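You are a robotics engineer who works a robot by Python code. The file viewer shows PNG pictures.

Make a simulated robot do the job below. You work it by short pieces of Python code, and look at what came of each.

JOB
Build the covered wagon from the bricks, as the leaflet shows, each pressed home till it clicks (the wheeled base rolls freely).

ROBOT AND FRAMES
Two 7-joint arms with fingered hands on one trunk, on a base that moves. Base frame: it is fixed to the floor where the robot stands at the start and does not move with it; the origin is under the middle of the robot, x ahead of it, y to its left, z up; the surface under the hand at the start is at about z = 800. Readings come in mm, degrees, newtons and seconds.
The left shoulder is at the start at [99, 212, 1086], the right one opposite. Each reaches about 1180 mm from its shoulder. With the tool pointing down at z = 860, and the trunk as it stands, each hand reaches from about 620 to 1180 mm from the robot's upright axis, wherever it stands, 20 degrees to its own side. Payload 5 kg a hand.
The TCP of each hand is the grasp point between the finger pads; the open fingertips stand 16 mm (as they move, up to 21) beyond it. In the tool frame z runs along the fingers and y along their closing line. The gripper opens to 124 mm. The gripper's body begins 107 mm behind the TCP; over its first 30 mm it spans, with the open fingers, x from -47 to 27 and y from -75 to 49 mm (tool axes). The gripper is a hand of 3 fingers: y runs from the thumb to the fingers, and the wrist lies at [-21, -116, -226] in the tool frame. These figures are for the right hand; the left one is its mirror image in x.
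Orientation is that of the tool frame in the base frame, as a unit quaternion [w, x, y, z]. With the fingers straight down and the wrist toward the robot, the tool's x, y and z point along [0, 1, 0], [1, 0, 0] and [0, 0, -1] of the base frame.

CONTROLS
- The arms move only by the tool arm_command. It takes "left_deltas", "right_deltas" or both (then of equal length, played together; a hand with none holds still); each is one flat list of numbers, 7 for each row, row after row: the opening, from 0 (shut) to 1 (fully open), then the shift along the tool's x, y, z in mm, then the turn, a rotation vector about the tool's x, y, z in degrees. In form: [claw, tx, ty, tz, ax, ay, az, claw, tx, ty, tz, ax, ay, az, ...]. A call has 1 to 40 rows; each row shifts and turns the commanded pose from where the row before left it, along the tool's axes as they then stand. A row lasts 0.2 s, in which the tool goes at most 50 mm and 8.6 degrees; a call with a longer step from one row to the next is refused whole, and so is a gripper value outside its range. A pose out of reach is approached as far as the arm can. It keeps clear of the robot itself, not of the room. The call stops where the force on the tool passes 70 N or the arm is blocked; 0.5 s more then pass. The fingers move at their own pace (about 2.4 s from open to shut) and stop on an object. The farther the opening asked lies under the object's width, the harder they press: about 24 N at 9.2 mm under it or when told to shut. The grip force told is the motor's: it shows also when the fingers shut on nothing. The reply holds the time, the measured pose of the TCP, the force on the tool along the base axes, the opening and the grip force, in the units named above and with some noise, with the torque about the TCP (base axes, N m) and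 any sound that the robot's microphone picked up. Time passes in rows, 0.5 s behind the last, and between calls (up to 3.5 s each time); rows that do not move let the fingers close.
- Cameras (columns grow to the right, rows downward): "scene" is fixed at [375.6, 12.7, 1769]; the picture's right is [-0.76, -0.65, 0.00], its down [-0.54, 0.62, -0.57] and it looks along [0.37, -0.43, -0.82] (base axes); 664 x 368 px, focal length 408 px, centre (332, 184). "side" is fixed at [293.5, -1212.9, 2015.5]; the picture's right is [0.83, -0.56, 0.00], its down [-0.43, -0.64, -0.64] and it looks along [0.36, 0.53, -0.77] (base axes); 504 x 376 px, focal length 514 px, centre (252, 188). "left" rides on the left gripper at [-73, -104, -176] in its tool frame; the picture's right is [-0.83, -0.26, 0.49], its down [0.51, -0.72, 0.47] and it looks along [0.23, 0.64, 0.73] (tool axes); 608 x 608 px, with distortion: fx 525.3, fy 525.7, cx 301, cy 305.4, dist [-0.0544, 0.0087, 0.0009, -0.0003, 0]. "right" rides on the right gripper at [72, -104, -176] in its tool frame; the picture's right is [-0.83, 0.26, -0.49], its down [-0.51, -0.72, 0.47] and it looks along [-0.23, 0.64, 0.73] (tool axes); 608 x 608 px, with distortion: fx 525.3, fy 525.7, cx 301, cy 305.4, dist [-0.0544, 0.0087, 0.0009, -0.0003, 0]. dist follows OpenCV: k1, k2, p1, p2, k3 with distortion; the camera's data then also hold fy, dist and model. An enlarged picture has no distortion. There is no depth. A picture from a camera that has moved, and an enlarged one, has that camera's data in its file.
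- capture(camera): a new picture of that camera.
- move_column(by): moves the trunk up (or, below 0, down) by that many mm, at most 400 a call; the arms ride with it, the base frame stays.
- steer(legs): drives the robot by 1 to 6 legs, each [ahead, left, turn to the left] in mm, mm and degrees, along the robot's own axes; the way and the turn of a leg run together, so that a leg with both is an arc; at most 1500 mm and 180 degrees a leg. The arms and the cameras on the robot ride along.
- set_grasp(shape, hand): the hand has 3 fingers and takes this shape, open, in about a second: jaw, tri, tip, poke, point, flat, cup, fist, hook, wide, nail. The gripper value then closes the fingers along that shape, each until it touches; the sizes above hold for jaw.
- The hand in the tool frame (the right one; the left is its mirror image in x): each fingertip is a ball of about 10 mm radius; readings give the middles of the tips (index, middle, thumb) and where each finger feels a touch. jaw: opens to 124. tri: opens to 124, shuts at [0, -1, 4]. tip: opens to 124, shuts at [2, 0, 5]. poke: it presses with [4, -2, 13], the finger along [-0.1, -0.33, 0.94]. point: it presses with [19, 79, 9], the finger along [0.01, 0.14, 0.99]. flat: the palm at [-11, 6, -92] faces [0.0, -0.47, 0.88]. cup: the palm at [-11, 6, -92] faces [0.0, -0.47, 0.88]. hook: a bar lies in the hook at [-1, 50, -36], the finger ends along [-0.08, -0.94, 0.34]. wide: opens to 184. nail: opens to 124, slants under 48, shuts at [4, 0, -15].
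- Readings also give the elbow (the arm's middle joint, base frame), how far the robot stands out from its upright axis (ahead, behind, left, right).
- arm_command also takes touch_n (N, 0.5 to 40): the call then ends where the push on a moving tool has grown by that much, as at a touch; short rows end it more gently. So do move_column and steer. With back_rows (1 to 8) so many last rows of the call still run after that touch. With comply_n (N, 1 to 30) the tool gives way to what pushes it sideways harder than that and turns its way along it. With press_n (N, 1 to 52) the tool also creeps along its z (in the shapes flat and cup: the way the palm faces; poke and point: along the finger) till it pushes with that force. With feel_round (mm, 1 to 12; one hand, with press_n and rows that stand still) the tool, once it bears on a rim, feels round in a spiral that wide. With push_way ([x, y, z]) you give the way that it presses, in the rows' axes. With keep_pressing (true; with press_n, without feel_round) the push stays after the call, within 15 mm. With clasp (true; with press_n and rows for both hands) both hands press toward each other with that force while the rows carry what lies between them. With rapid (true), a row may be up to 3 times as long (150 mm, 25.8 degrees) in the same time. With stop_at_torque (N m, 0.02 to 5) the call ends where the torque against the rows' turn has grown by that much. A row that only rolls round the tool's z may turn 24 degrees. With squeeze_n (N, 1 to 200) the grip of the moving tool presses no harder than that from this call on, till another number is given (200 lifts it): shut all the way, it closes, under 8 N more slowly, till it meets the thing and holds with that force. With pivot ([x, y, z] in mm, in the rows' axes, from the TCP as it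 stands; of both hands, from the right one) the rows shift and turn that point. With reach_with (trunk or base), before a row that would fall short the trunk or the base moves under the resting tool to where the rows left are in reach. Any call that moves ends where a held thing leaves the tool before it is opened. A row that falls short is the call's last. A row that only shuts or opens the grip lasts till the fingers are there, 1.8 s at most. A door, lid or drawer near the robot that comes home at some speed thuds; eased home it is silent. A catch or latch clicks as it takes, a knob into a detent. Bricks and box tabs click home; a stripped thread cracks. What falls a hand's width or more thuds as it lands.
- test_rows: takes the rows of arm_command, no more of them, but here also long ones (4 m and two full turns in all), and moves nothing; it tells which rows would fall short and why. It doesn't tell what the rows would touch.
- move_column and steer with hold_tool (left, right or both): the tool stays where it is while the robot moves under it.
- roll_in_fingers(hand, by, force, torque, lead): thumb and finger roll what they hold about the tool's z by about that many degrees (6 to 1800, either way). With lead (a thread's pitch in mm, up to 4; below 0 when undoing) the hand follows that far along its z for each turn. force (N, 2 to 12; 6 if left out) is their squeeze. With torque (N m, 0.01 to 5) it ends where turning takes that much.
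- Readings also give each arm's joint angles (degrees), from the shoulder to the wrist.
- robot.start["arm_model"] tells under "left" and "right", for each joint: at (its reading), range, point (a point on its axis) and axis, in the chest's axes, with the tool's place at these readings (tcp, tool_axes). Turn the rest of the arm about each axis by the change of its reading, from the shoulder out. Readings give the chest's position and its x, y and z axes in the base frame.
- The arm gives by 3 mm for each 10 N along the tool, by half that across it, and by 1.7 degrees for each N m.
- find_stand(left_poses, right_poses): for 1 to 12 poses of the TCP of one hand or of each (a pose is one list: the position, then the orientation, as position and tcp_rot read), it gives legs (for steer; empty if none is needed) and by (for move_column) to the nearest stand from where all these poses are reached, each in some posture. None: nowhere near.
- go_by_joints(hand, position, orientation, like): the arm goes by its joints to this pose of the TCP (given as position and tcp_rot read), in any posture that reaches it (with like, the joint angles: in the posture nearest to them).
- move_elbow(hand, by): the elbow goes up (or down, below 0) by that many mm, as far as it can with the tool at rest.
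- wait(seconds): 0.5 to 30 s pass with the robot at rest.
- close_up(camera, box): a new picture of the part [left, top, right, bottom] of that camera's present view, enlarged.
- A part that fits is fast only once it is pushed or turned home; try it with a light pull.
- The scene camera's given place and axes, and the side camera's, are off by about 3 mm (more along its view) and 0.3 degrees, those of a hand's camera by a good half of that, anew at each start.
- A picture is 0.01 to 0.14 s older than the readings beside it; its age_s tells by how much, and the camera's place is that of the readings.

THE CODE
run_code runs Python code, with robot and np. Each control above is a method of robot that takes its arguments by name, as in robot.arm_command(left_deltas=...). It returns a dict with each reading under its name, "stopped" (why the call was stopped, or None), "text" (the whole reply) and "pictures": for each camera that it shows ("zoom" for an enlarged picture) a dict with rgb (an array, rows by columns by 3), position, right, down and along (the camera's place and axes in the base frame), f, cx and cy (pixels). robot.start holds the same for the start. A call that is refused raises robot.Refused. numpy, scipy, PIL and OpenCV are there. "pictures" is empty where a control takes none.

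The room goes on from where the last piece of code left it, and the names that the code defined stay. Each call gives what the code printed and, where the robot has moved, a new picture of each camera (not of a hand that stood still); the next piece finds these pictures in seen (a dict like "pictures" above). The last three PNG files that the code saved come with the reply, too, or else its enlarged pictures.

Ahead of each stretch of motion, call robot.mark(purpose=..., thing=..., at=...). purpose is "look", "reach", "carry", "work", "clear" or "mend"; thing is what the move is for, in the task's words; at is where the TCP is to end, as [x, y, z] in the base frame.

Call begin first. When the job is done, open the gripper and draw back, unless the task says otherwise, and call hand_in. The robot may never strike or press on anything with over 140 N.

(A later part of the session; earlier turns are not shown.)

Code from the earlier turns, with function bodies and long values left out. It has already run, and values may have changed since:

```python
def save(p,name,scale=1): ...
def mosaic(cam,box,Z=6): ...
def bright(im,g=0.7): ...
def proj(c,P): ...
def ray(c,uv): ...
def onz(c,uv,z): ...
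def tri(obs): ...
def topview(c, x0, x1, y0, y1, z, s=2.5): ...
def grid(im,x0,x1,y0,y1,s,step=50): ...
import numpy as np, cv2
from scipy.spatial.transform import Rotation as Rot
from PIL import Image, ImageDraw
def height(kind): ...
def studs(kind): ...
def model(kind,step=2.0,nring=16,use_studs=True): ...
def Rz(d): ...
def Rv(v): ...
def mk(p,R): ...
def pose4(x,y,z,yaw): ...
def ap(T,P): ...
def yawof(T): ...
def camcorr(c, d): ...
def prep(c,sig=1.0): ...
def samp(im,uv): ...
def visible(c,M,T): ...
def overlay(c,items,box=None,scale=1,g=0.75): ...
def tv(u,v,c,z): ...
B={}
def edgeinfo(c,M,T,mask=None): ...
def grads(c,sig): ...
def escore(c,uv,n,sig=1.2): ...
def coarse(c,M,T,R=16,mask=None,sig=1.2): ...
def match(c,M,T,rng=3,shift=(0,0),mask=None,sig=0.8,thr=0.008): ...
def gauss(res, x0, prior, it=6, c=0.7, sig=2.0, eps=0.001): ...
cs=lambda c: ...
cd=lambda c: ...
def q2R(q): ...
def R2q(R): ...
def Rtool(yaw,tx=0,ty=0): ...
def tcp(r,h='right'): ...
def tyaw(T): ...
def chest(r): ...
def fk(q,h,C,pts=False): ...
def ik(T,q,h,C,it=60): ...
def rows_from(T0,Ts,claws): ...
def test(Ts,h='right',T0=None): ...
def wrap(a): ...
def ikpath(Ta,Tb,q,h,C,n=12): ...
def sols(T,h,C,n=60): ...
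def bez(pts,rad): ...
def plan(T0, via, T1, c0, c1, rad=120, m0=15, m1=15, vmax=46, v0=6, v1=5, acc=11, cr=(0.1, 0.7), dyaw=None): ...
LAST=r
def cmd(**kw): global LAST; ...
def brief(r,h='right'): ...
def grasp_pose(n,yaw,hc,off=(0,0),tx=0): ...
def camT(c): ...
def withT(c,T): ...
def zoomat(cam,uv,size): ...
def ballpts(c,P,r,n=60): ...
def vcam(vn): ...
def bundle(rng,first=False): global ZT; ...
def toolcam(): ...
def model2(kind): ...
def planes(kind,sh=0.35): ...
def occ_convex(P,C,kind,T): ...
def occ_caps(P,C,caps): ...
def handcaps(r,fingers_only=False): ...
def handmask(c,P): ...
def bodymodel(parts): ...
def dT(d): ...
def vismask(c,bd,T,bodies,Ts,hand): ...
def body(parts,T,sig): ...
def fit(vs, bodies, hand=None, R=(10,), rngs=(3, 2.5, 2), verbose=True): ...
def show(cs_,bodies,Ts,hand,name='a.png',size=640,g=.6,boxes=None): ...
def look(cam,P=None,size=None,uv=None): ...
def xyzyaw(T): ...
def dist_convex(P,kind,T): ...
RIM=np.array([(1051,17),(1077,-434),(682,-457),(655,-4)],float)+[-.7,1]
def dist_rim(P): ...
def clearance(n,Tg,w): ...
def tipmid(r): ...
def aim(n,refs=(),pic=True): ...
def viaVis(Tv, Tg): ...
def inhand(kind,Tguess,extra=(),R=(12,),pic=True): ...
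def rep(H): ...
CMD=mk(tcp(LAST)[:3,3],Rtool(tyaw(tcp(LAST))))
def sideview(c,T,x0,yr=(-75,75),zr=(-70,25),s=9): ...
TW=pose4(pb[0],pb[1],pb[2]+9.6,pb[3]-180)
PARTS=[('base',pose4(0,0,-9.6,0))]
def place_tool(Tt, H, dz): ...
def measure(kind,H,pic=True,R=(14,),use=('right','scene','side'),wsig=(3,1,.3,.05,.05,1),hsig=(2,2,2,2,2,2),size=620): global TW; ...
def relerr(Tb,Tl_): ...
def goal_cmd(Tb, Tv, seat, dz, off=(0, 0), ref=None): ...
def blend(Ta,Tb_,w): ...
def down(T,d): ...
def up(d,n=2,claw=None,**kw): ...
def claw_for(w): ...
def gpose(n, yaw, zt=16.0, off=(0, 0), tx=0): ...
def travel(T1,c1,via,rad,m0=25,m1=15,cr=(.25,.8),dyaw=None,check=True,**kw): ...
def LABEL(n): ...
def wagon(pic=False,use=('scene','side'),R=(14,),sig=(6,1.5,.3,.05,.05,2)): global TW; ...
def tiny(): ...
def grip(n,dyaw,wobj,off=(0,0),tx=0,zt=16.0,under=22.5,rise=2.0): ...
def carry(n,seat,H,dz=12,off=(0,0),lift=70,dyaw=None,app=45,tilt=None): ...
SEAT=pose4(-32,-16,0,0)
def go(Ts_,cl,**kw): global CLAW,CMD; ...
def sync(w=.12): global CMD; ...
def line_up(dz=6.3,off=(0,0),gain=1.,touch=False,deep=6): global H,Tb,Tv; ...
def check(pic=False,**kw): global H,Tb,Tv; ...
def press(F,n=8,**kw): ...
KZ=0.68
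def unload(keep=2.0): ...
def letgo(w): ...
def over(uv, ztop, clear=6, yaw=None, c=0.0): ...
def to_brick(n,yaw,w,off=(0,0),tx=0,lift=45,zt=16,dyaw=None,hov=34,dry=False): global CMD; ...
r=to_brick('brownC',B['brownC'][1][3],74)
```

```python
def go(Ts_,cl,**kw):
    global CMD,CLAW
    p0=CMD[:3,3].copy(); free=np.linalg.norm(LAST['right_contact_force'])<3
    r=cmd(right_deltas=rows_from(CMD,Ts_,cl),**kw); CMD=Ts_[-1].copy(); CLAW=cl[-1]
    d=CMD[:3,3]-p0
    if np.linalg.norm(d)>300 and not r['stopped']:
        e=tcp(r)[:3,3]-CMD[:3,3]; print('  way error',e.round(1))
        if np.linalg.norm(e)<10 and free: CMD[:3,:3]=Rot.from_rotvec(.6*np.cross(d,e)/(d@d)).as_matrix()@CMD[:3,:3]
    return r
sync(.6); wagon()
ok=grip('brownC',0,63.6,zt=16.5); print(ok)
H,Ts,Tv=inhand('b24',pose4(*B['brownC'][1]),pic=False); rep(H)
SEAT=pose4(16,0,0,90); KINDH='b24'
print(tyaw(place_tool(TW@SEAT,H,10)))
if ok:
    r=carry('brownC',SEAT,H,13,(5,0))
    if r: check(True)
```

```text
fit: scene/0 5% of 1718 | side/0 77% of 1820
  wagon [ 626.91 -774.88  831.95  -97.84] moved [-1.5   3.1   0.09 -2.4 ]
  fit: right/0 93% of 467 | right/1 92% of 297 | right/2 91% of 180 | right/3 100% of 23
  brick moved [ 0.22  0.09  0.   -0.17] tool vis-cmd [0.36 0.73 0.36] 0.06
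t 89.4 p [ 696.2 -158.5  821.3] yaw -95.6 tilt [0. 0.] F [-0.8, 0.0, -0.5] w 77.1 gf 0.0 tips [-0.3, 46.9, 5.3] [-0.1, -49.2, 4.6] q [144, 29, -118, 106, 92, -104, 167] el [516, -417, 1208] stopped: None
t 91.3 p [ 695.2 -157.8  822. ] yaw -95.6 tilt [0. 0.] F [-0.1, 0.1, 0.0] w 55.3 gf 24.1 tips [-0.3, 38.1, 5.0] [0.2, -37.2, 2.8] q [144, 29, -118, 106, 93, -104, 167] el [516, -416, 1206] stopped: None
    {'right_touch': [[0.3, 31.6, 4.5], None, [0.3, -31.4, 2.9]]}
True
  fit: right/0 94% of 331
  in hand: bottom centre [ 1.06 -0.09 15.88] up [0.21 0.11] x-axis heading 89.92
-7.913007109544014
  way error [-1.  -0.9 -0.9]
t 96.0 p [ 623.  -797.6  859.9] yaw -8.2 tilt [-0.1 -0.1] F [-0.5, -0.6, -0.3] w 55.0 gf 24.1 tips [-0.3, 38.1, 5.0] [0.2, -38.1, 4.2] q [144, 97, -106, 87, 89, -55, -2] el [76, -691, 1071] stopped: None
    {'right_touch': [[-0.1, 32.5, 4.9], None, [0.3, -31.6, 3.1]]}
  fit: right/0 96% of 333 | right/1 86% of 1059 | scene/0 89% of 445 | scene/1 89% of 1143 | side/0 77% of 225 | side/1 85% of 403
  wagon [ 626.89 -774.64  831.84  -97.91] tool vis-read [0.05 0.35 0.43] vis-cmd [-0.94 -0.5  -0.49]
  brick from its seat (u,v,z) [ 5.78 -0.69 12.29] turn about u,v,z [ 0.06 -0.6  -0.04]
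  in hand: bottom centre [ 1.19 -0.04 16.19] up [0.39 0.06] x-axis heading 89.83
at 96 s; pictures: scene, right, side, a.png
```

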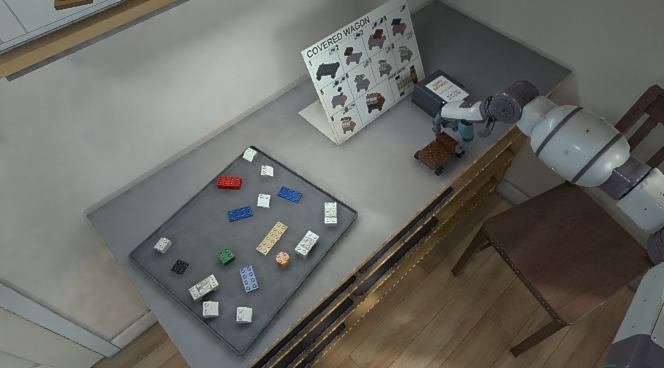

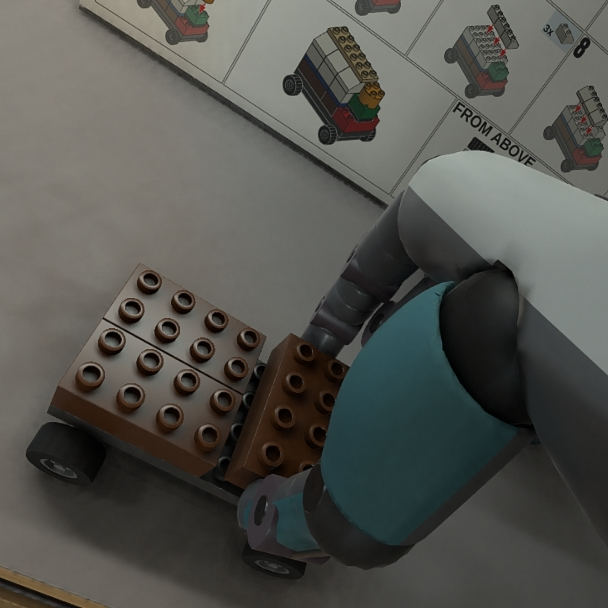

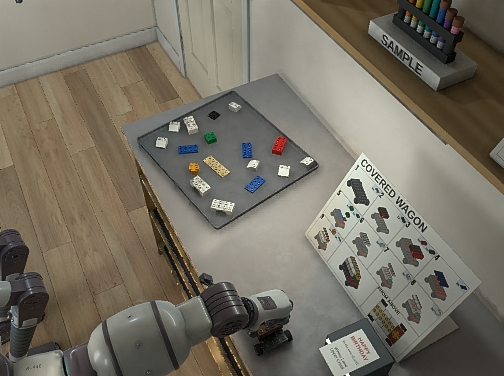

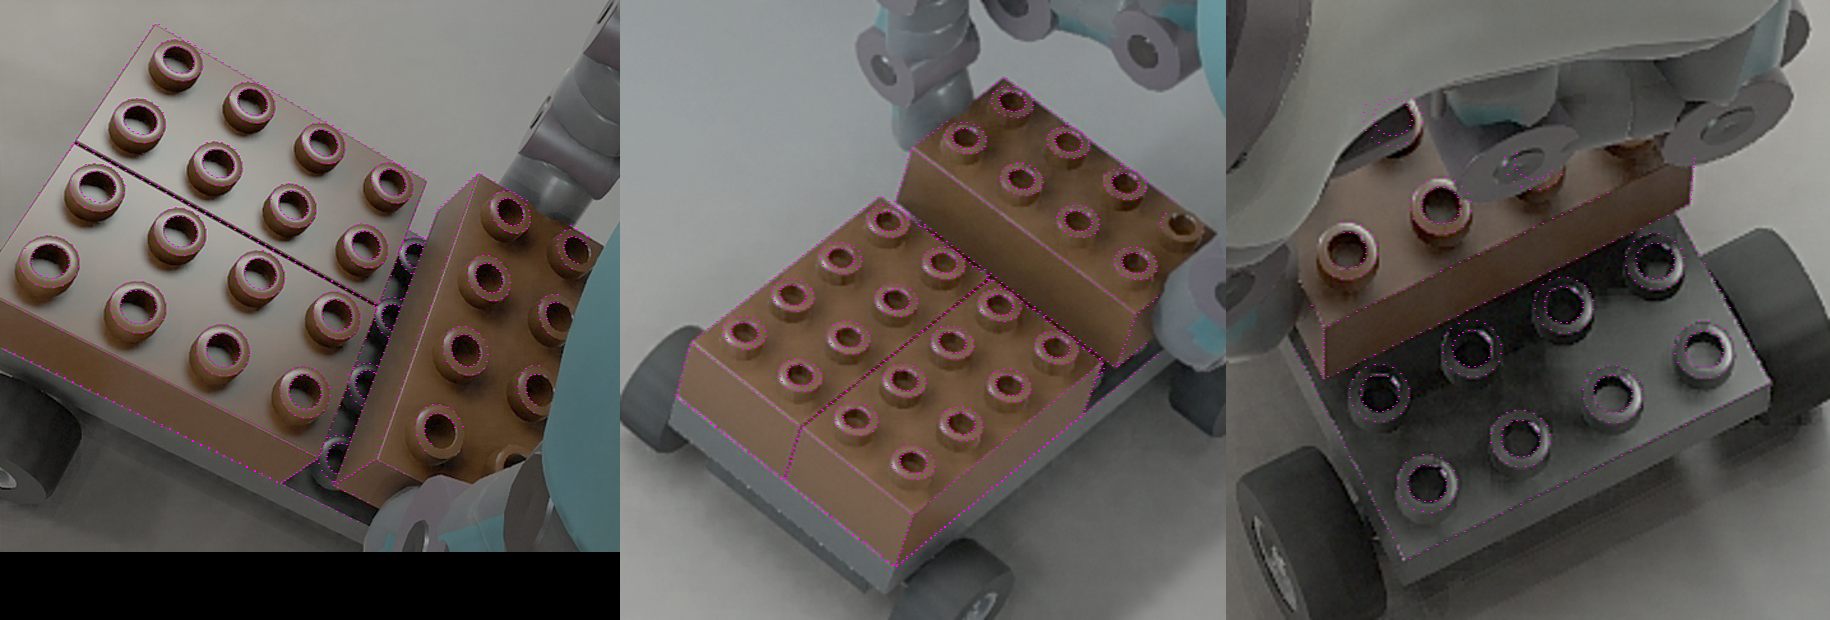

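```python
def seat_and_press(n,F,off=(0,0),rows=8,pic=False,zmax=4.6):
    robot.mark(purpose='work',thing=LABEL(n),at=[float(v) for v in (TW@SEAT@np.linalg.inv(H))[:3,3].round()])
    line_up(6.5,off,.8,touch=True); d,rv=check(pic)
    if np.abs(d[:2]).max()<.45 and abs(rv[2])<.6 and d[2]<zmax:
        r=press(F,rows); d,rv=check(pic); print('CLICK' if 'click' in str(r.get('heard')) else 'no click'); return 'click' in str(r.get('heard'))
    print('not aligned'); return False
ok=seat_and_press('brownC',36,(.4,0))
```

```text
t 98.4 p [ 625.1 -792.   851.8] yaw -8.1 tilt [-0.   0.6] F [0.0, 0.1, 0.7] w 54.7 gf 24.2 tips [-0.3, 38.1, 5.0] [0.2, -38.1, 4.2] q [143, 97, -106, 87, 90, -54, -2] el [75, -690, 1074] stopped: stopped in row 9 (right hand): the force on the tool changed by as much as was asked; the commanded pose now lies on the row's line, as far along as the tool got
    {'right_touch': [[0.1, 32.2, 5.3], None, [-0.2, -31.2, 3.7]], 'stopped in row 9 (right hand)': "the force on the tool changed by as much as was asked; the commanded pose now lies on the row's line, as far along as the tool got"}
  fit: right/0 97% of 283 | right/1 90% of 986 | scene/0 93% of 392 | scene/1 89% of 1251 | side/0 73% of 227 | side/1 90% of 406
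  wagon [ 627.02 -774.63  831.83  -97.83] tool vis-read [-0.45  0.22 -0.43] vis-cmd [0.23 0.75 6.28]
  brick from its seat (u,v,z) [ 0.15 -0.04  3.43] turn about u,v,z [ 0.1  -0.19  0.04]
  in hand: bottom centre [ 1.   -0.07 16.14] up [0.79 0.02] x-axis heading 89.69
t 100.5 p [ 625.8 -790.   843.8] yaw -8.2 tilt [-0.8  0.6] F [-2.4, 0.8, 33.8] w 56.0 gf 24.2 tips [0.4, 36.9, 4.2] [-0.5, -38.9, 2.9] q [141, 97, -106, 87, 90, -51, -2] el [79, -689, 1073] stopped: None
    {'right_mean force': [-2.05, 0.42, 24.76], 'right_touch': [[-0.3, 30.2, 4.5], None, [0.9, -33.1, 3.3]], 'heard': 'click'}
  fit: right/0 98% of 268 | right/1 88% of 987 | scene/0 90% of 402 | scene/1 89% of 1251 | side/0 73% of 199 | side/1 89% of 405
  wagon [ 627.36 -772.94  831.68  -97.83] tool vis-read [ 0.16 -0.15 -0.  ] vis-cmd [ 0.86  1.85 -8.  ]
  brick from its seat (u,v,z) [ 0.11 -0.04  0.07] turn about u,v,z [ 0.01 -0.24  0.04]
  in hand: bottom centre [ 1.   -1.18 12.05] up [0.81 0.88] x-axis heading 89.65
CLICK
at 101 s; pictures: scene, right, left, side, none.png
```

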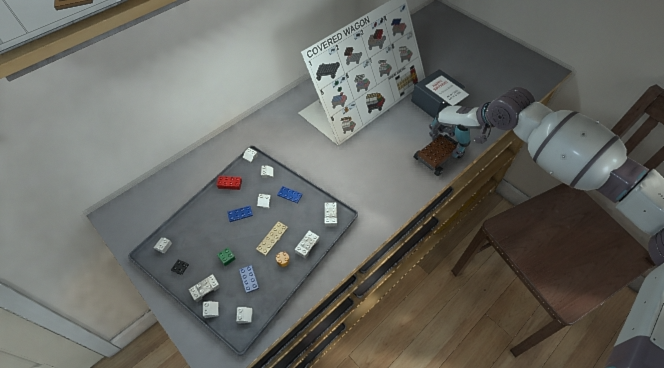

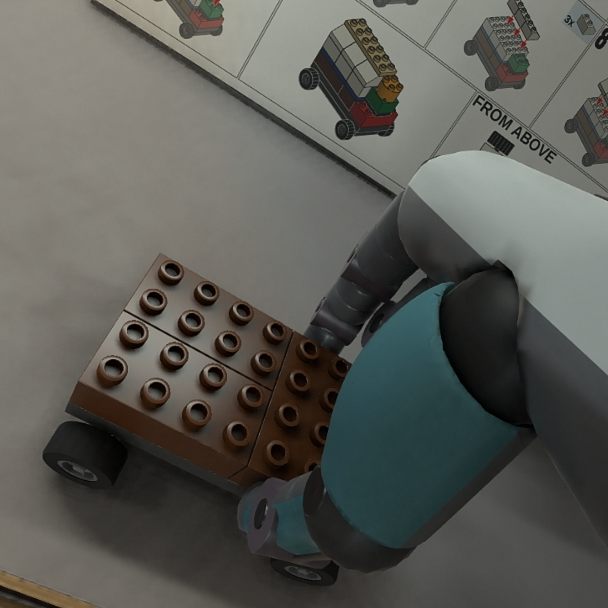

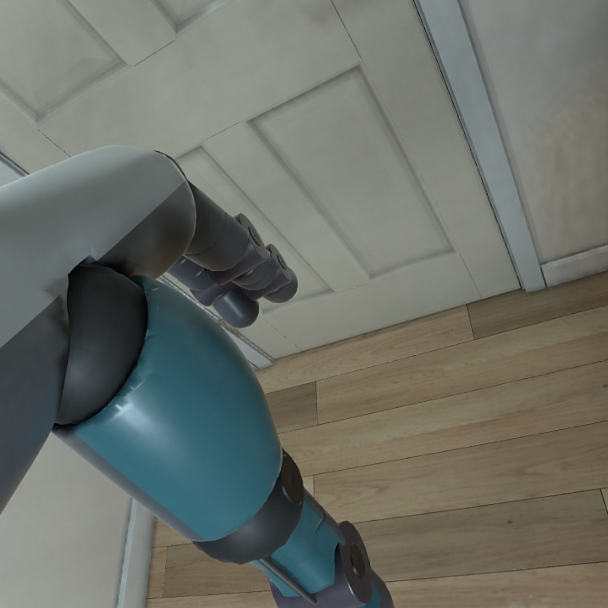

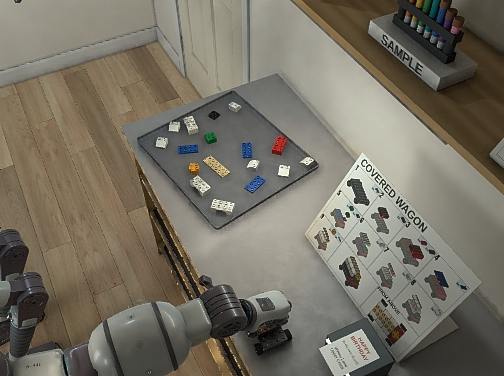

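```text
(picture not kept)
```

```python
PARTS.append(('b24',SEAT))
robot.mark(purpose='clear',thing='brown brick',at=[625,-792,895])
unload(3); letgo(70)
r=to_brick('red',B['red'][1][3]+180,66,off=(1.5,-3),zt=17.5)
wagon()
c=look('right',uv=(290,390),size=260)
Tg=gpose('red',B['red'][1][3]+180,17.5,(1.5,-3))
im=overlay(c,[('b24',pose4(*B['red'][1]))],None,1.5,.6); d=ImageDraw.Draw(im)
t=np.linspace(0,1,200)[:,None]; L=RIM[0]*(1-t)+RIM[1]*t
for dx,zz,col in((0,815.5,(255,255,0)),(-3.5,805,(0,255,0))):
    for u,v in proj(c,np.c_[L+[dx,0],np.full(200,zz)])*1.5: d.ellipse([u-1,v-1,u+1,v+1],fill=col)
P=ap(Tg,[.3,42.3,4.5]); a=np.arange(40)*np.pi/20
for u,v in proj(c,np.c_[P[0]+9*np.cos(a),P[1]+9*np.sin(a),np.full(40,815.5)])*1.5: d.ellipse([u-1,v-1,u+1,v+1],fill=(0,255,255))
im.save('a.png')
```

```text
t 101.6 p [ 625.2 -791.9  846.1] yaw -8.2 tilt [-0.4  0.6] F [1.3, -0.6, 0.9] w 54.9 gf 24.1 tips [0.4, 36.9, 4.2] [-0.5, -38.9, 2.9] q [141, 97, -105, 88, 90, -52, -2] el [72, -691, 1075] stopped: None
    {'right_touch': [[-0.5, 30.6, 3.4], None, [-0.4, -32.3, 2.9]]}
t 102.9 p [ 624.2 -791.4  844.1] yaw -8.2 tilt [0.  0.5] F [-0.1, 0.3, 0.2] w 70.8 gf 0.0 tips [0.1, 44.9, 4.6] [0.2, -47.0, 4.0] q [141, 97, -105, 88, 90, -52, -2] el [77, -690, 1073] stopped: None
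    {'right_mean force': [0.63, -0.04, 1.01]}
  clearance [('rim', -1.2), ('slB', 36.7)]
  way error [0.5 0.5 1.5]
t 107.4 p [1021.5 -293.9  858. ] yaw 37.0 tilt [-0.2  0.2] F [-0.7, -0.1, 0.4] w 66.3 gf 0.0 tips [0.3, 42.6, 4.8] [-0.5, -44.8, 4.8] q [128, 36, -96, 51, 111, -53, -28] el [510, -459, 1102] stopped: None
  fit: scene/0 57% of 1855 | side/0 89% of 1936
  wagon [ 625.78 -773.89  831.69  -97.92] moved [-1.58 -0.95  0.02 -0.09]
at 107 s; pictures: scene, right, side, a.png
```

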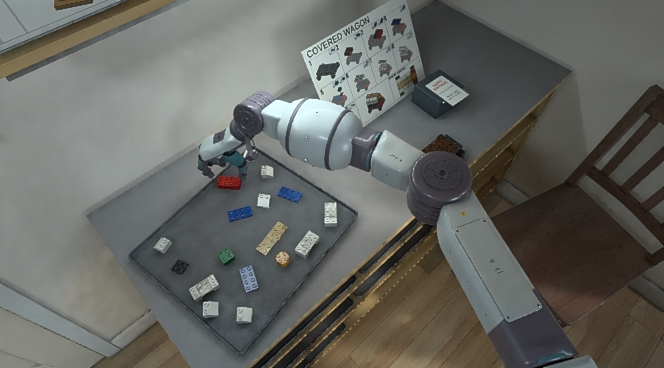

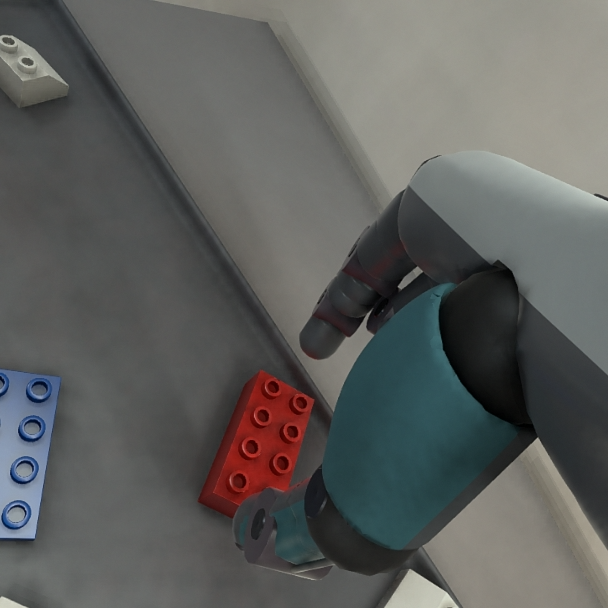

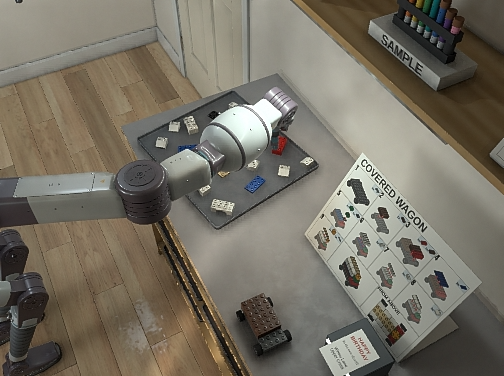

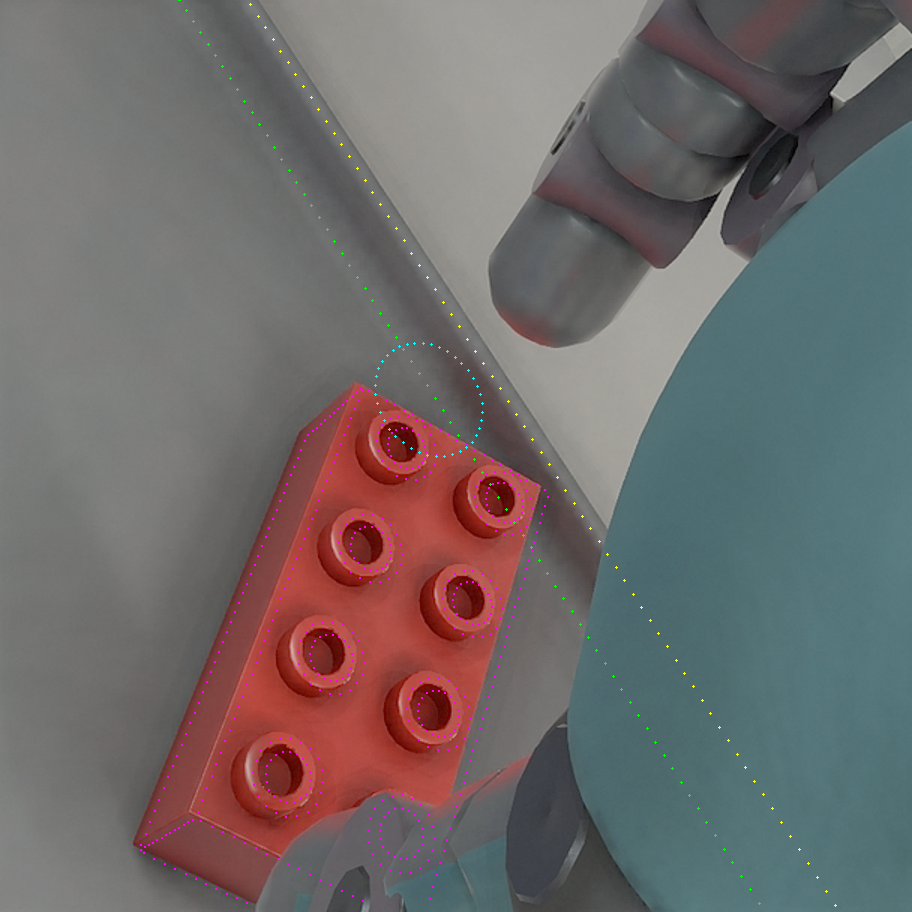

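```python
ok=grip('red',180,63.6,off=(1.5,-3),zt=17.5); print(ok)
H,Ts,Tv=inhand('b24',pose4(*B['red'][1]),pic=False); rep(H)
def pick_seat(u,v,z,yaws,want=-8):
    c=[pose4(u,v,z,y) for y in yaws]; return min(c,key=lambda s:abs(wrap(tyaw(place_tool(TW@s,H,10))-want)))
SEAT=pick_seat(48,0,0,(90,-90)); KINDH='b24'
if ok:
    r=carry('red',SEAT,H,13,(5,0))
    if r: check(True)
```

```text
fit: right/0 94% of 440 | right/1 43% of 16 | right/2 96% of 26
  brick moved [-0.05  0.25  0.    0.11] tool vis-cmd [ 1.09 -0.05 -0.29] 0.29
t 109.3 p [1019.5 -296.3  822.5] yaw 36.8 tilt [-0.1 -0.2] F [-0.2, 0.5, -0.5] w 66.3 gf 0.1 tips [0.3, 42.6, 4.8] [-0.5, -44.8, 4.8] q [125, 36, -95, 52, 110, -51, -28] el [507, -463, 1084] stopped: None
t 110.6 p [1020.8 -296.   824.2] yaw 36.8 tilt [-0.1 -0.2] F [0.4, -0.2, -0.1] w 56.5 gf 24.1 tips [0.4, 38.6, 4.6] [-0.9, -38.6, 3.2] q [125, 36, -95, 52, 109, -51, -28] el [508, -464, 1085] stopped: None
    {'right_touch': [[-0.3, 32.4, 4.4], None, [-1.0, -31.8, 4.3]]}
True
  fit: right/0 94% of 294
  in hand: bottom centre [-1.5  -0.52 17.86] up [-0.02  0.31] x-axis heading -90.92
  way error [-0.7 -0.3  0.9]
t 115.4 p [ 618.5 -825.3  863.4] yaw -8.9 tilt [ 0.2 -0.3] F [0.4, -0.5, 0.0] w 55.9 gf 24.4 tips [0.4, 38.6, 4.6] [-0.7, -39.0, 3.8] q [136, 97, -97, 83, 92, -55, -5] el [78, -687, 1074] stopped: None
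    {'right_touch': [[0.1, 32.1, 4.5], None, [0.1, -31.7, 3.6]]}
  fit: right/0 96% of 295 | right/1 88% of 1238 | scene/0 94% of 441 | scene/1 91% of 1647 | side/0 82% of 267 | side/1 78% of 28
  wagon [ 625.78 -773.84  831.76  -97.88] tool vis-read [0.25 0.32 0.25] vis-cmd [-0.47  0.    1.1 ]
  brick from its seat (u,v,z) [ 5.24 -0.26 14.04] turn about u,v,z [-0.42 -0.36 -0.52]
  in hand: bottom centre [-1.47 -0.27 17.85] up [-0.07  0.37] x-axis heading -90.52
at 115 s; pictures: scene, right, side, a.png
```

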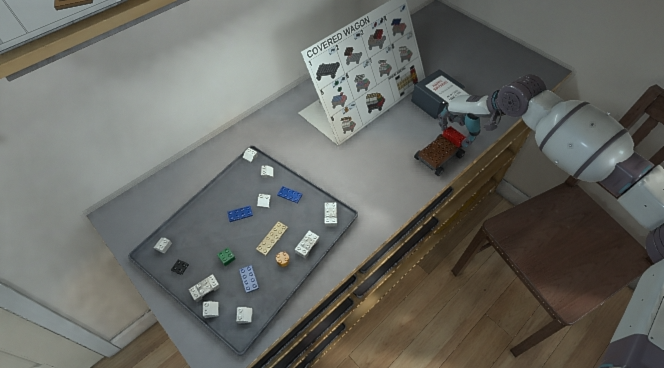

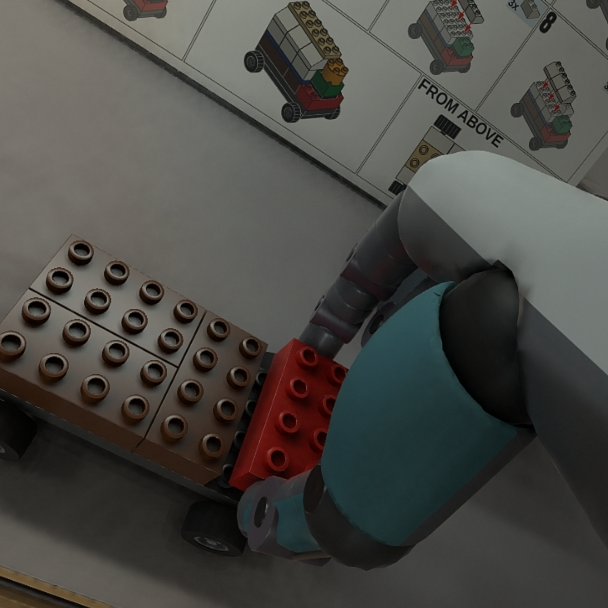

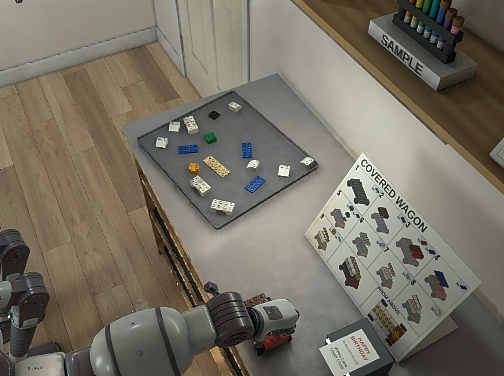

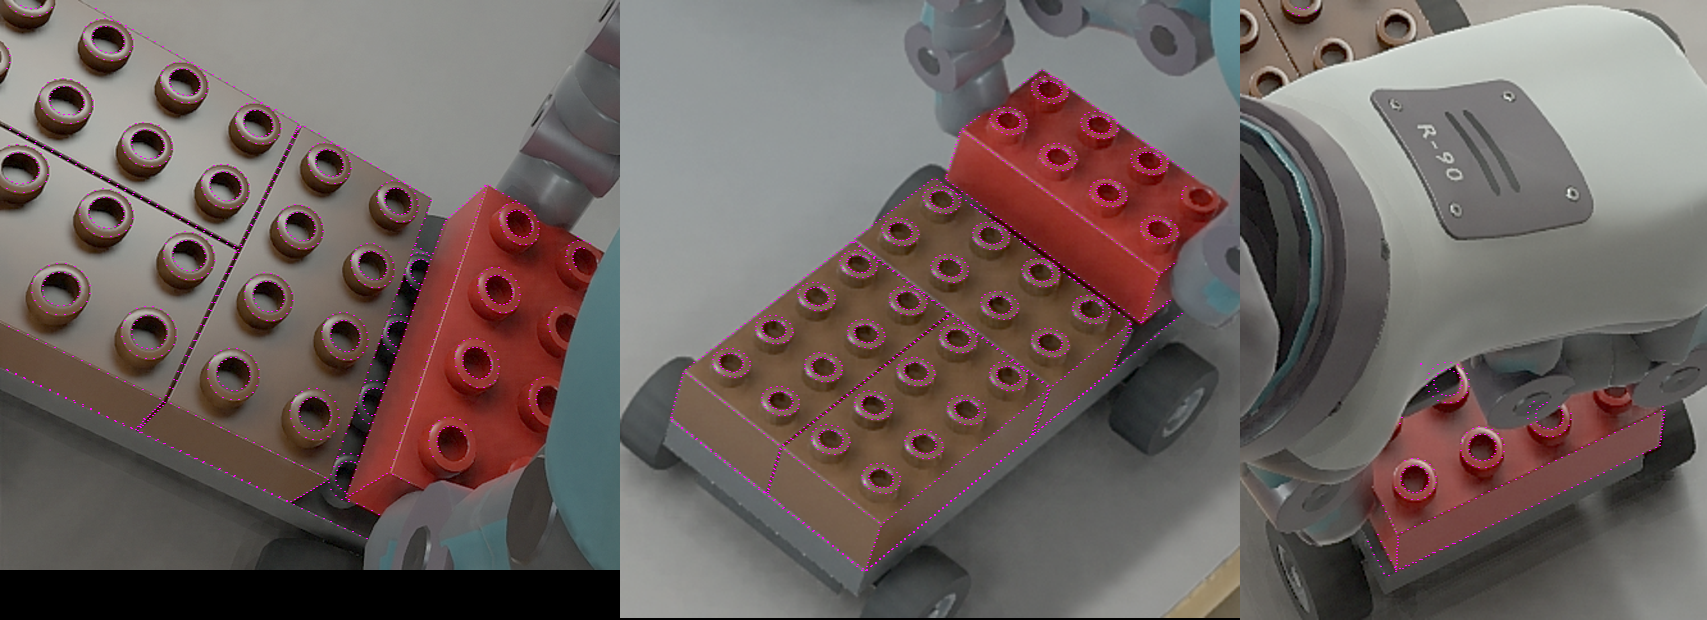

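```python
c=look('scene',TW[:3,3])
X,Z=np.meshgrid(np.arange(-80,80,1/8),np.arange(25,-40,-1/8))
uv=proj(c,ap(TW,np.stack([X,np.full_like(X,-48.7),Z],-1))).astype(np.float32)
im=Image.fromarray(bright(cv2.remap(c['rgb'],uv[...,0],uv[...,1],cv2.INTER_CUBIC),.45)); d=ImageDraw.Draw(im)
for u in(-49.5,49.5):
    x,y=(u+80)*8,(25+15.3)*8
    for rr in(14,7): d.ellipse([x-rr*8,y-rr*8,x+rr*8,y+rr*8],outline=(255,0,255))
im.save('a.png')
```

```text
at 115 s; pictures: a.png
```

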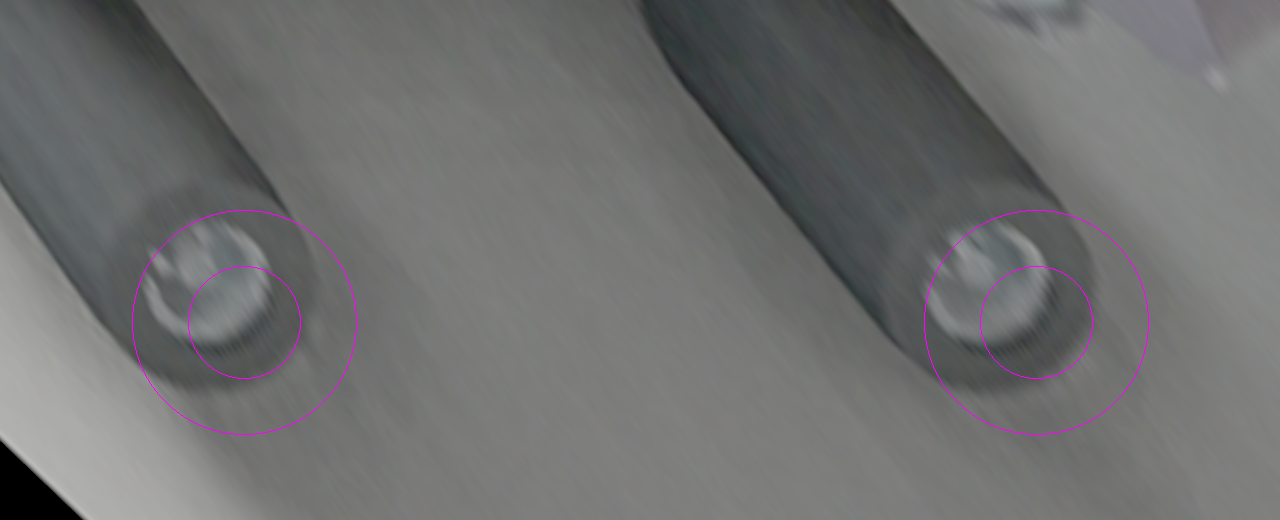

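```python
ok=seat_and_press('red',35,(.4,0))
```

```text
t 117.8 p [ 619.6 -819.5  853.4] yaw -8.4 tilt [-0.3  0. ] F [0.3, 0.4, -0.4] w 55.8 gf 23.8 tips [0.4, 38.6, 4.6] [0.6, -38.4, 4.4] q [135, 97, -98, 84, 92, -53, -6] el [78, -692, 1077] stopped: stopped in row 10 (right hand): the force on the tool changed by as much as was asked; the commanded pose now lies on the row's line, as far along as the tool got
    {'right_touch': [[0.0, 31.4, 5.0], None, [0.1, -31.8, 4.2]], 'stopped in row 10 (right hand)': "the force on the tool changed by as much as was asked; the commanded pose now lies on the row's line, as far along as the tool got"}
  fit: right/0 96% of 243 | right/1 89% of 1216 | scene/0 93% of 379 | scene/1 91% of 1616 | side/0 77% of 272 | side/1 89% of 68
  wagon [ 626.02 -773.56  831.76  -98.43] tool vis-read [-0.5  -0.36 -0.34] vis-cmd [-0.17  0.78  6.19]
  brick from its seat (u,v,z) [ 0.18 -0.03  3.37] turn about u,v,z [ 0.12 -0.52 -0.03]
  in hand: bottom centre [-1.38 -0.1  17.93] up [0.58 0.26] x-axis heading -89.88
t 119.5 p [ 620.9 -815.8  847.1] yaw -8.4 tilt [-1.  -0.1] F [-0.5, 0.1, 32.6] w 56.9 gf 24.1 tips [0.1, 37.2, 3.7] [0.0, -38.9, 3.6] q [133, 97, -98, 84, 93, -51, -6] el [78, -690, 1078] stopped: None
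    {'right_mean force': [-0.11, -0.14, 22.53], 'right_touch': [[-0.5, 32.1, 4.3], None, [-0.1, -32.2, 3.4]], 'heard': 'click'}
  fit: right/0 97% of 218 | right/1 86% of 1201 | scene/0 92% of 373 | scene/1 90% of 1613 | side/0 75% of 270 | side/1 97% of 71
  wagon [ 626.58 -770.64  831.73  -98.45] tool vis-read [-0.84 -0.9  -0.38] vis-cmd [ 0.46  2.8  -6.68]
  brick from its seat (u,v,z) [ 0.11  0.02 -0.11] turn about u,v,z [-0.02 -0.11  0.07]
  in hand: bottom centre [-1.6  -0.58 15.09] up [0.14 1.04] x-axis heading -90.03
CLICK
at 120 s; pictures: scene, right, left, side, none.png
```

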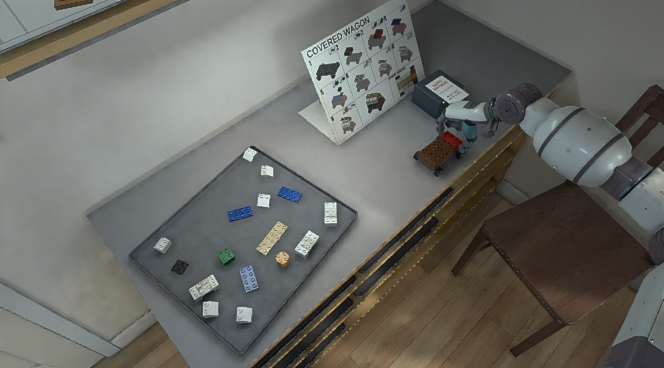

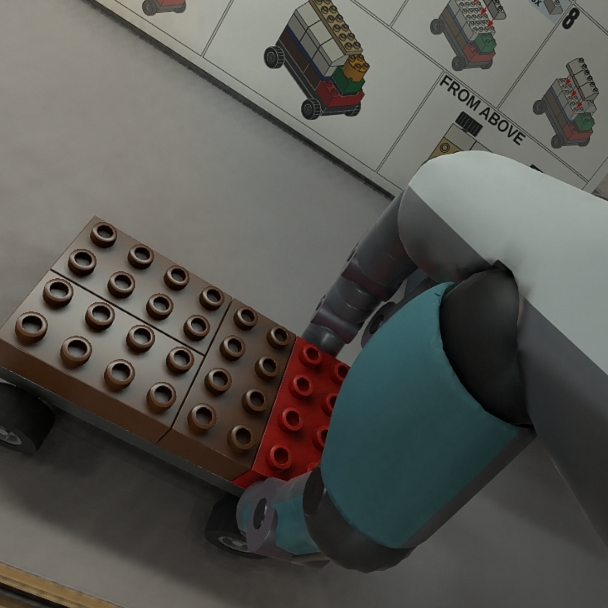

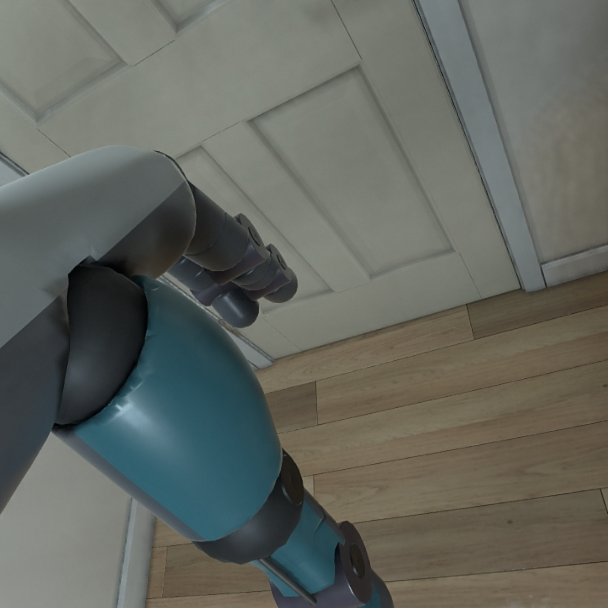

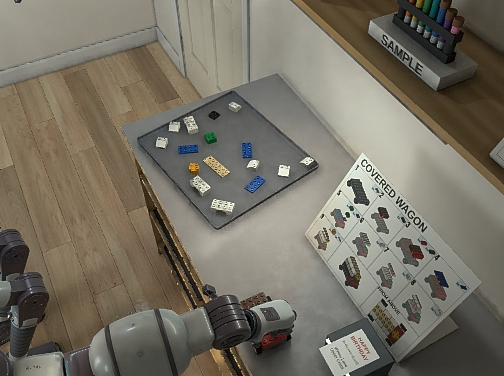

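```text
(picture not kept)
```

```python
PARTS.append(('b24',SEAT))
robot.mark(purpose='clear',thing='red brick',at=[620,-818,895])
unload(3); letgo(70)
r=to_brick('blueB',B['blueB'][1][3]+90,119,hov=30)
r=robot.set_grasp(shape='nail',hand='right'); LAST=r; CLAW=1.; brief(r)
r=go([CMD],[claw_for(42)]); brief(r)
if r['right_grip_width']>46: r=go([CMD],[CLAW]); brief(r)
print(r['right_fingertips'])
a=look('scene',CMD[:3,3]+[0,0,15]); b=look('side',CMD[:3,3]+[0,0,15]); c=look('right',uv=(290,410),size=260)
o=Image.new('RGB',(1328,736+752)); 
o.paste(Image.fromarray(bright(a['rgb'],.6)).resize((1328,736),Image.BICUBIC),(0,0)); o.paste(Image.fromarray(bright(b['rgb'],.6)).resize((1008,752),Image.BICUBIC),(0,736)); o.save('a.png')
Image.fromarray(bright(c['rgb'],.6)).resize((912,912),Image.BICUBIC).save('b.png')
```

```text
t 120.6 p [ 620.5 -820.5  849.1] yaw -8.4 tilt [-0.6  0.1] F [2.6, 0.4, 2.2] w 56.3 gf 24.5 tips [0.1, 37.2, 3.7] [-0.7, -40.2, 3.0] q [133, 97, -97, 84, 93, -52, -6] el [82, -693, 1077] stopped: None
    {'right_touch': [[0.1, 30.7, 4.0], None, [0.0, -32.3, 3.0]]}
t 122.0 p [ 619.2 -821.4  847. ] yaw -8.5 tilt [-0.2  0.1] F [0.6, 0.6, -0.1] w 70.5 gf 0.0 tips [0.4, 46.4, 3.8] [-0.8, -47.2, 3.3] q [133, 97, -97, 84, 93, -52, -6] el [82, -693, 1077] stopped: None
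    {'right_mean force': [0.77, -0.22, 1.09]}
  clearance [('rim', -9.2), ('tan', 12.7)]
  way error [-0.1  0.2  0. ]
t 125.9 p [ 869.  -382.1  851. ] yaw -73.8 tilt [-0.1  0.1] F [0.1, -0.4, -0.4] w 116.6 gf 0.0 tips [0.1, 69.1, 3.8] [-0.1, -72.3, 2.3] q [128, 46, -94, 86, 57, -102, 111] el [455, -534, 1093] stopped: None
t 126.8 p [ 869.  -382.3  850.9] yaw -73.8 tilt [-0.1  0.1] F [0.1, 0.3, -0.2] w 116.0 gf 0.1 tips [-0.1, 66.6, 4.9] [-0.8, -72.8, 1.9] q [128, 46, -94, 87, 57, -102, 111] el [455, -534, 1093] stopped: None
t 129.1 p [ 869.  -382.3  850.9] yaw -73.8 tilt [-0.1  0.1] F [-0.2, -0.1, 0.6] w 41.5 gf 0.0 tips [2.3, 31.3, -15.0] [2.6, -32.2, -15.7] q [128, 46, -94, 87, 57, -102, 111] el [455, -534, 1093] stopped: None
    {'right_mean force': [0.27, -0.24, 0.02]}
[[2.3, 31.3, -15.0], [-13.0, -4.1, -56.5], [2.6, -32.2, -15.7]]
at 129 s; pictures: scene, right, left, side, a.png, b.png
```

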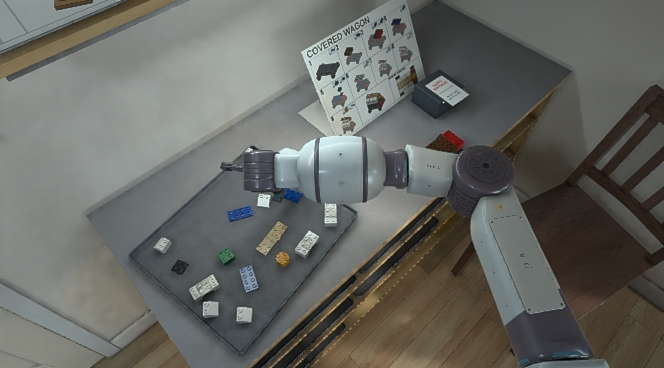

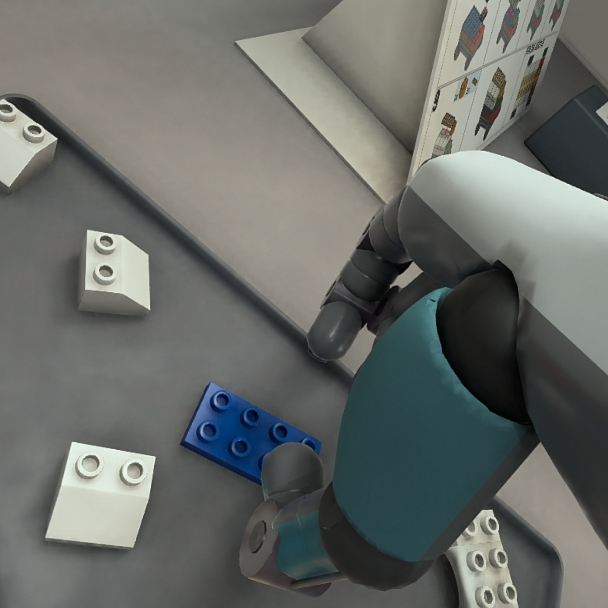

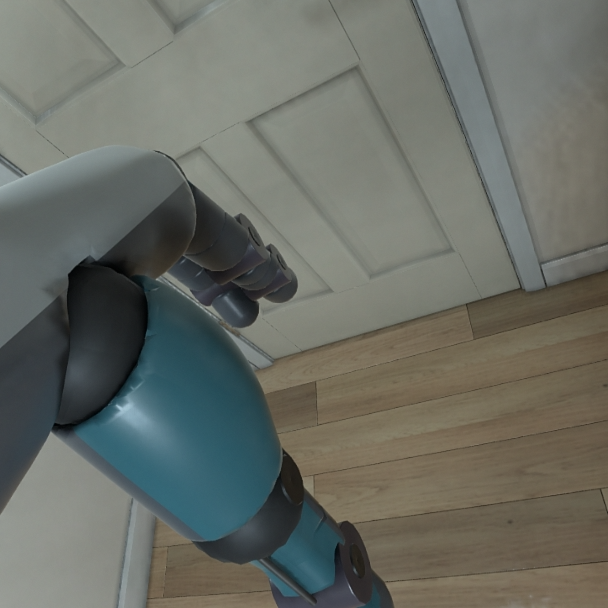

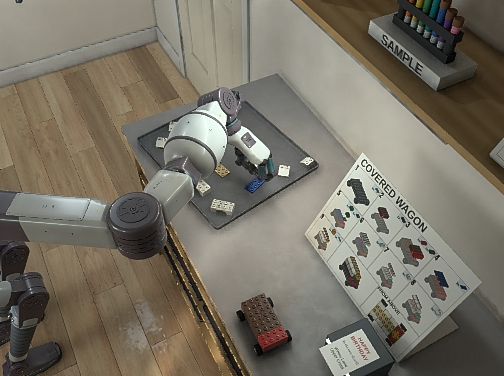

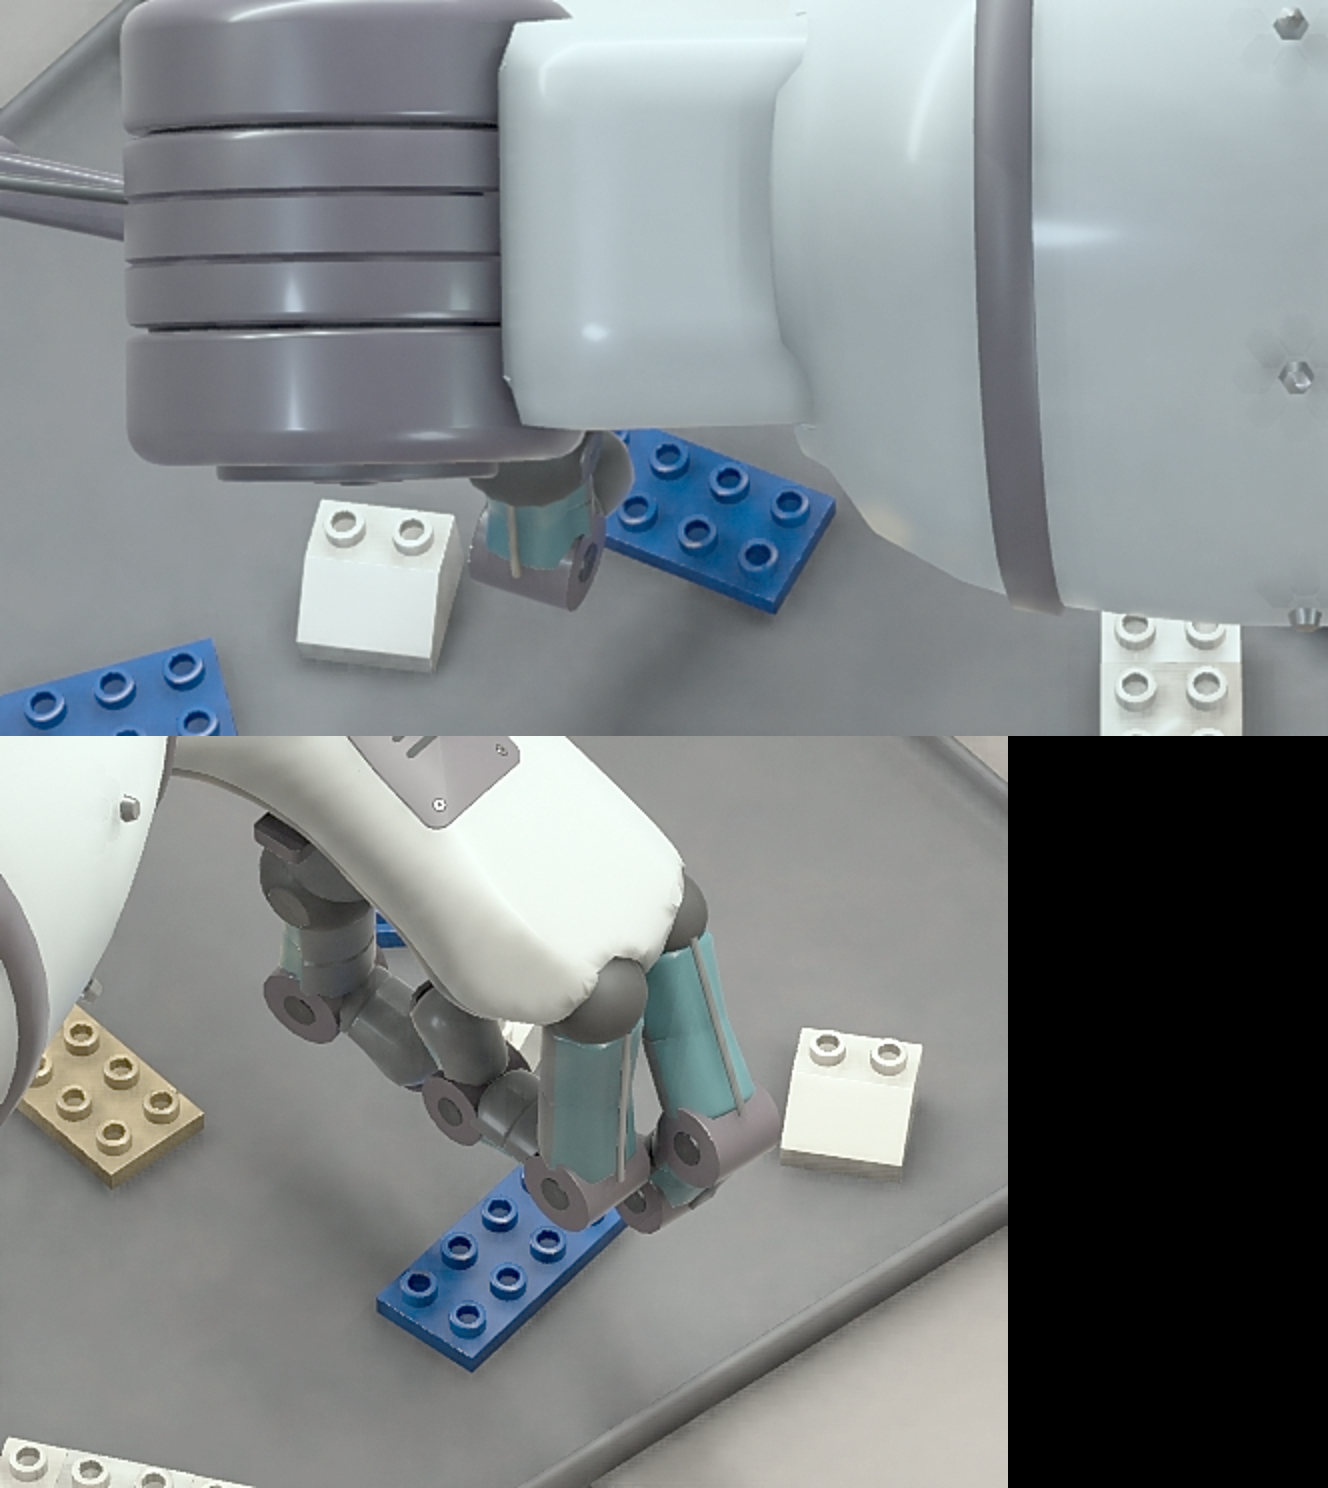

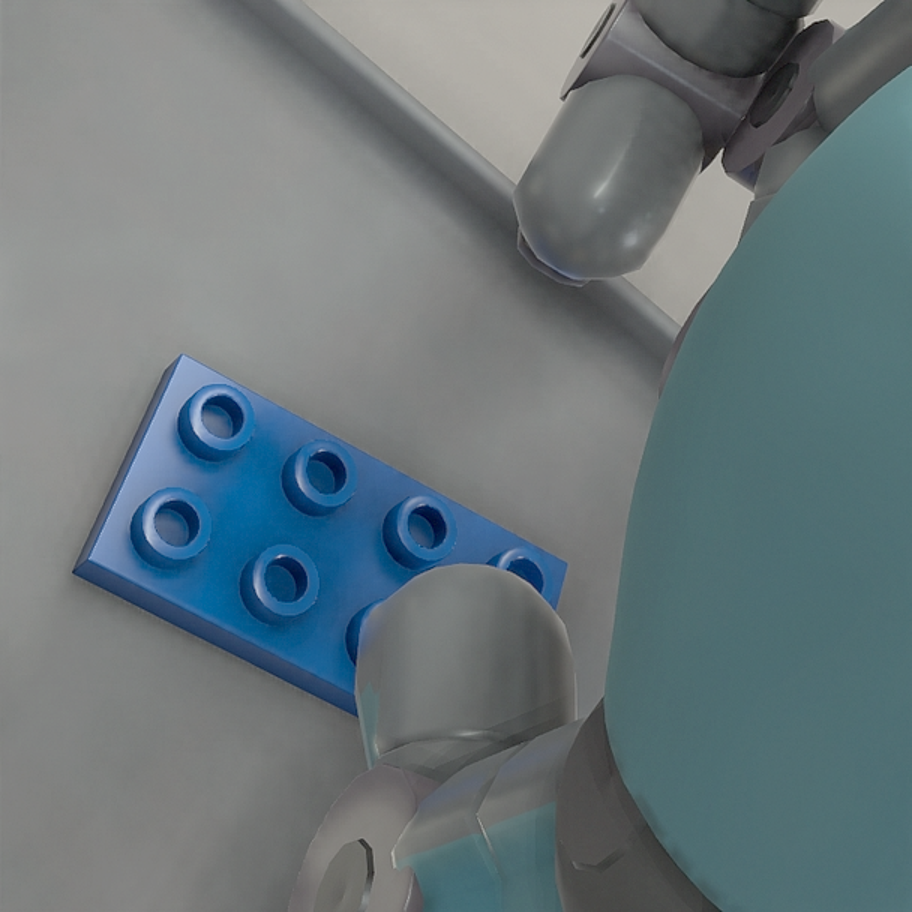

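```python
c6=look('right',uv=(328,345),size=102); acc=np.mean([look('right',uv=(328,345),size=102)['rgb'].astype(float) for i in range(3)],0)
ct=withT(c6,toolcam())
im=Image.fromarray(bright(acc,.55)).resize((1216,1216),Image.BICUBIC); d=ImageDraw.Draw(im)
for u,v in proj(ct,ballpts(ct,np.array(LAST['right_fingertips'][0]),10))*2: d.ellipse([u-1.5,v-1.5,u+1.5,v+1.5],fill=(255,0,255))
im.save('a.png')
cc_=withT(c,toolcam())
for uv in((519,240),(545,270),(585,284)):
    dd=ray(cc_,np.array(uv)/1.5); print([ (cc_['position']+dd*(zz-cc_['position'][2])/dd[2]).round(1) for zz in(-9,-7,-5,-3)])
```

```text
[array([ 9.4, 23.9, -9. ]), array([ 8.7, 25.4, -7. ]), array([ 7.9, 26.9, -5. ]), array([ 7.2, 28.5, -3. ])]
[array([ 5. , 21.9, -9. ]), array([ 4.2, 23.4, -7. ]), array([ 3.4, 25. , -5. ]), array([ 2.6, 26.5, -3. ])]
[array([-0.5, 23.2, -9. ]), array([-1.4, 24.7, -7. ]), array([-2.3, 26.2, -5. ]), array([-3.1, 27.8, -3. ])]
at 129 s; pictures: a.png
```

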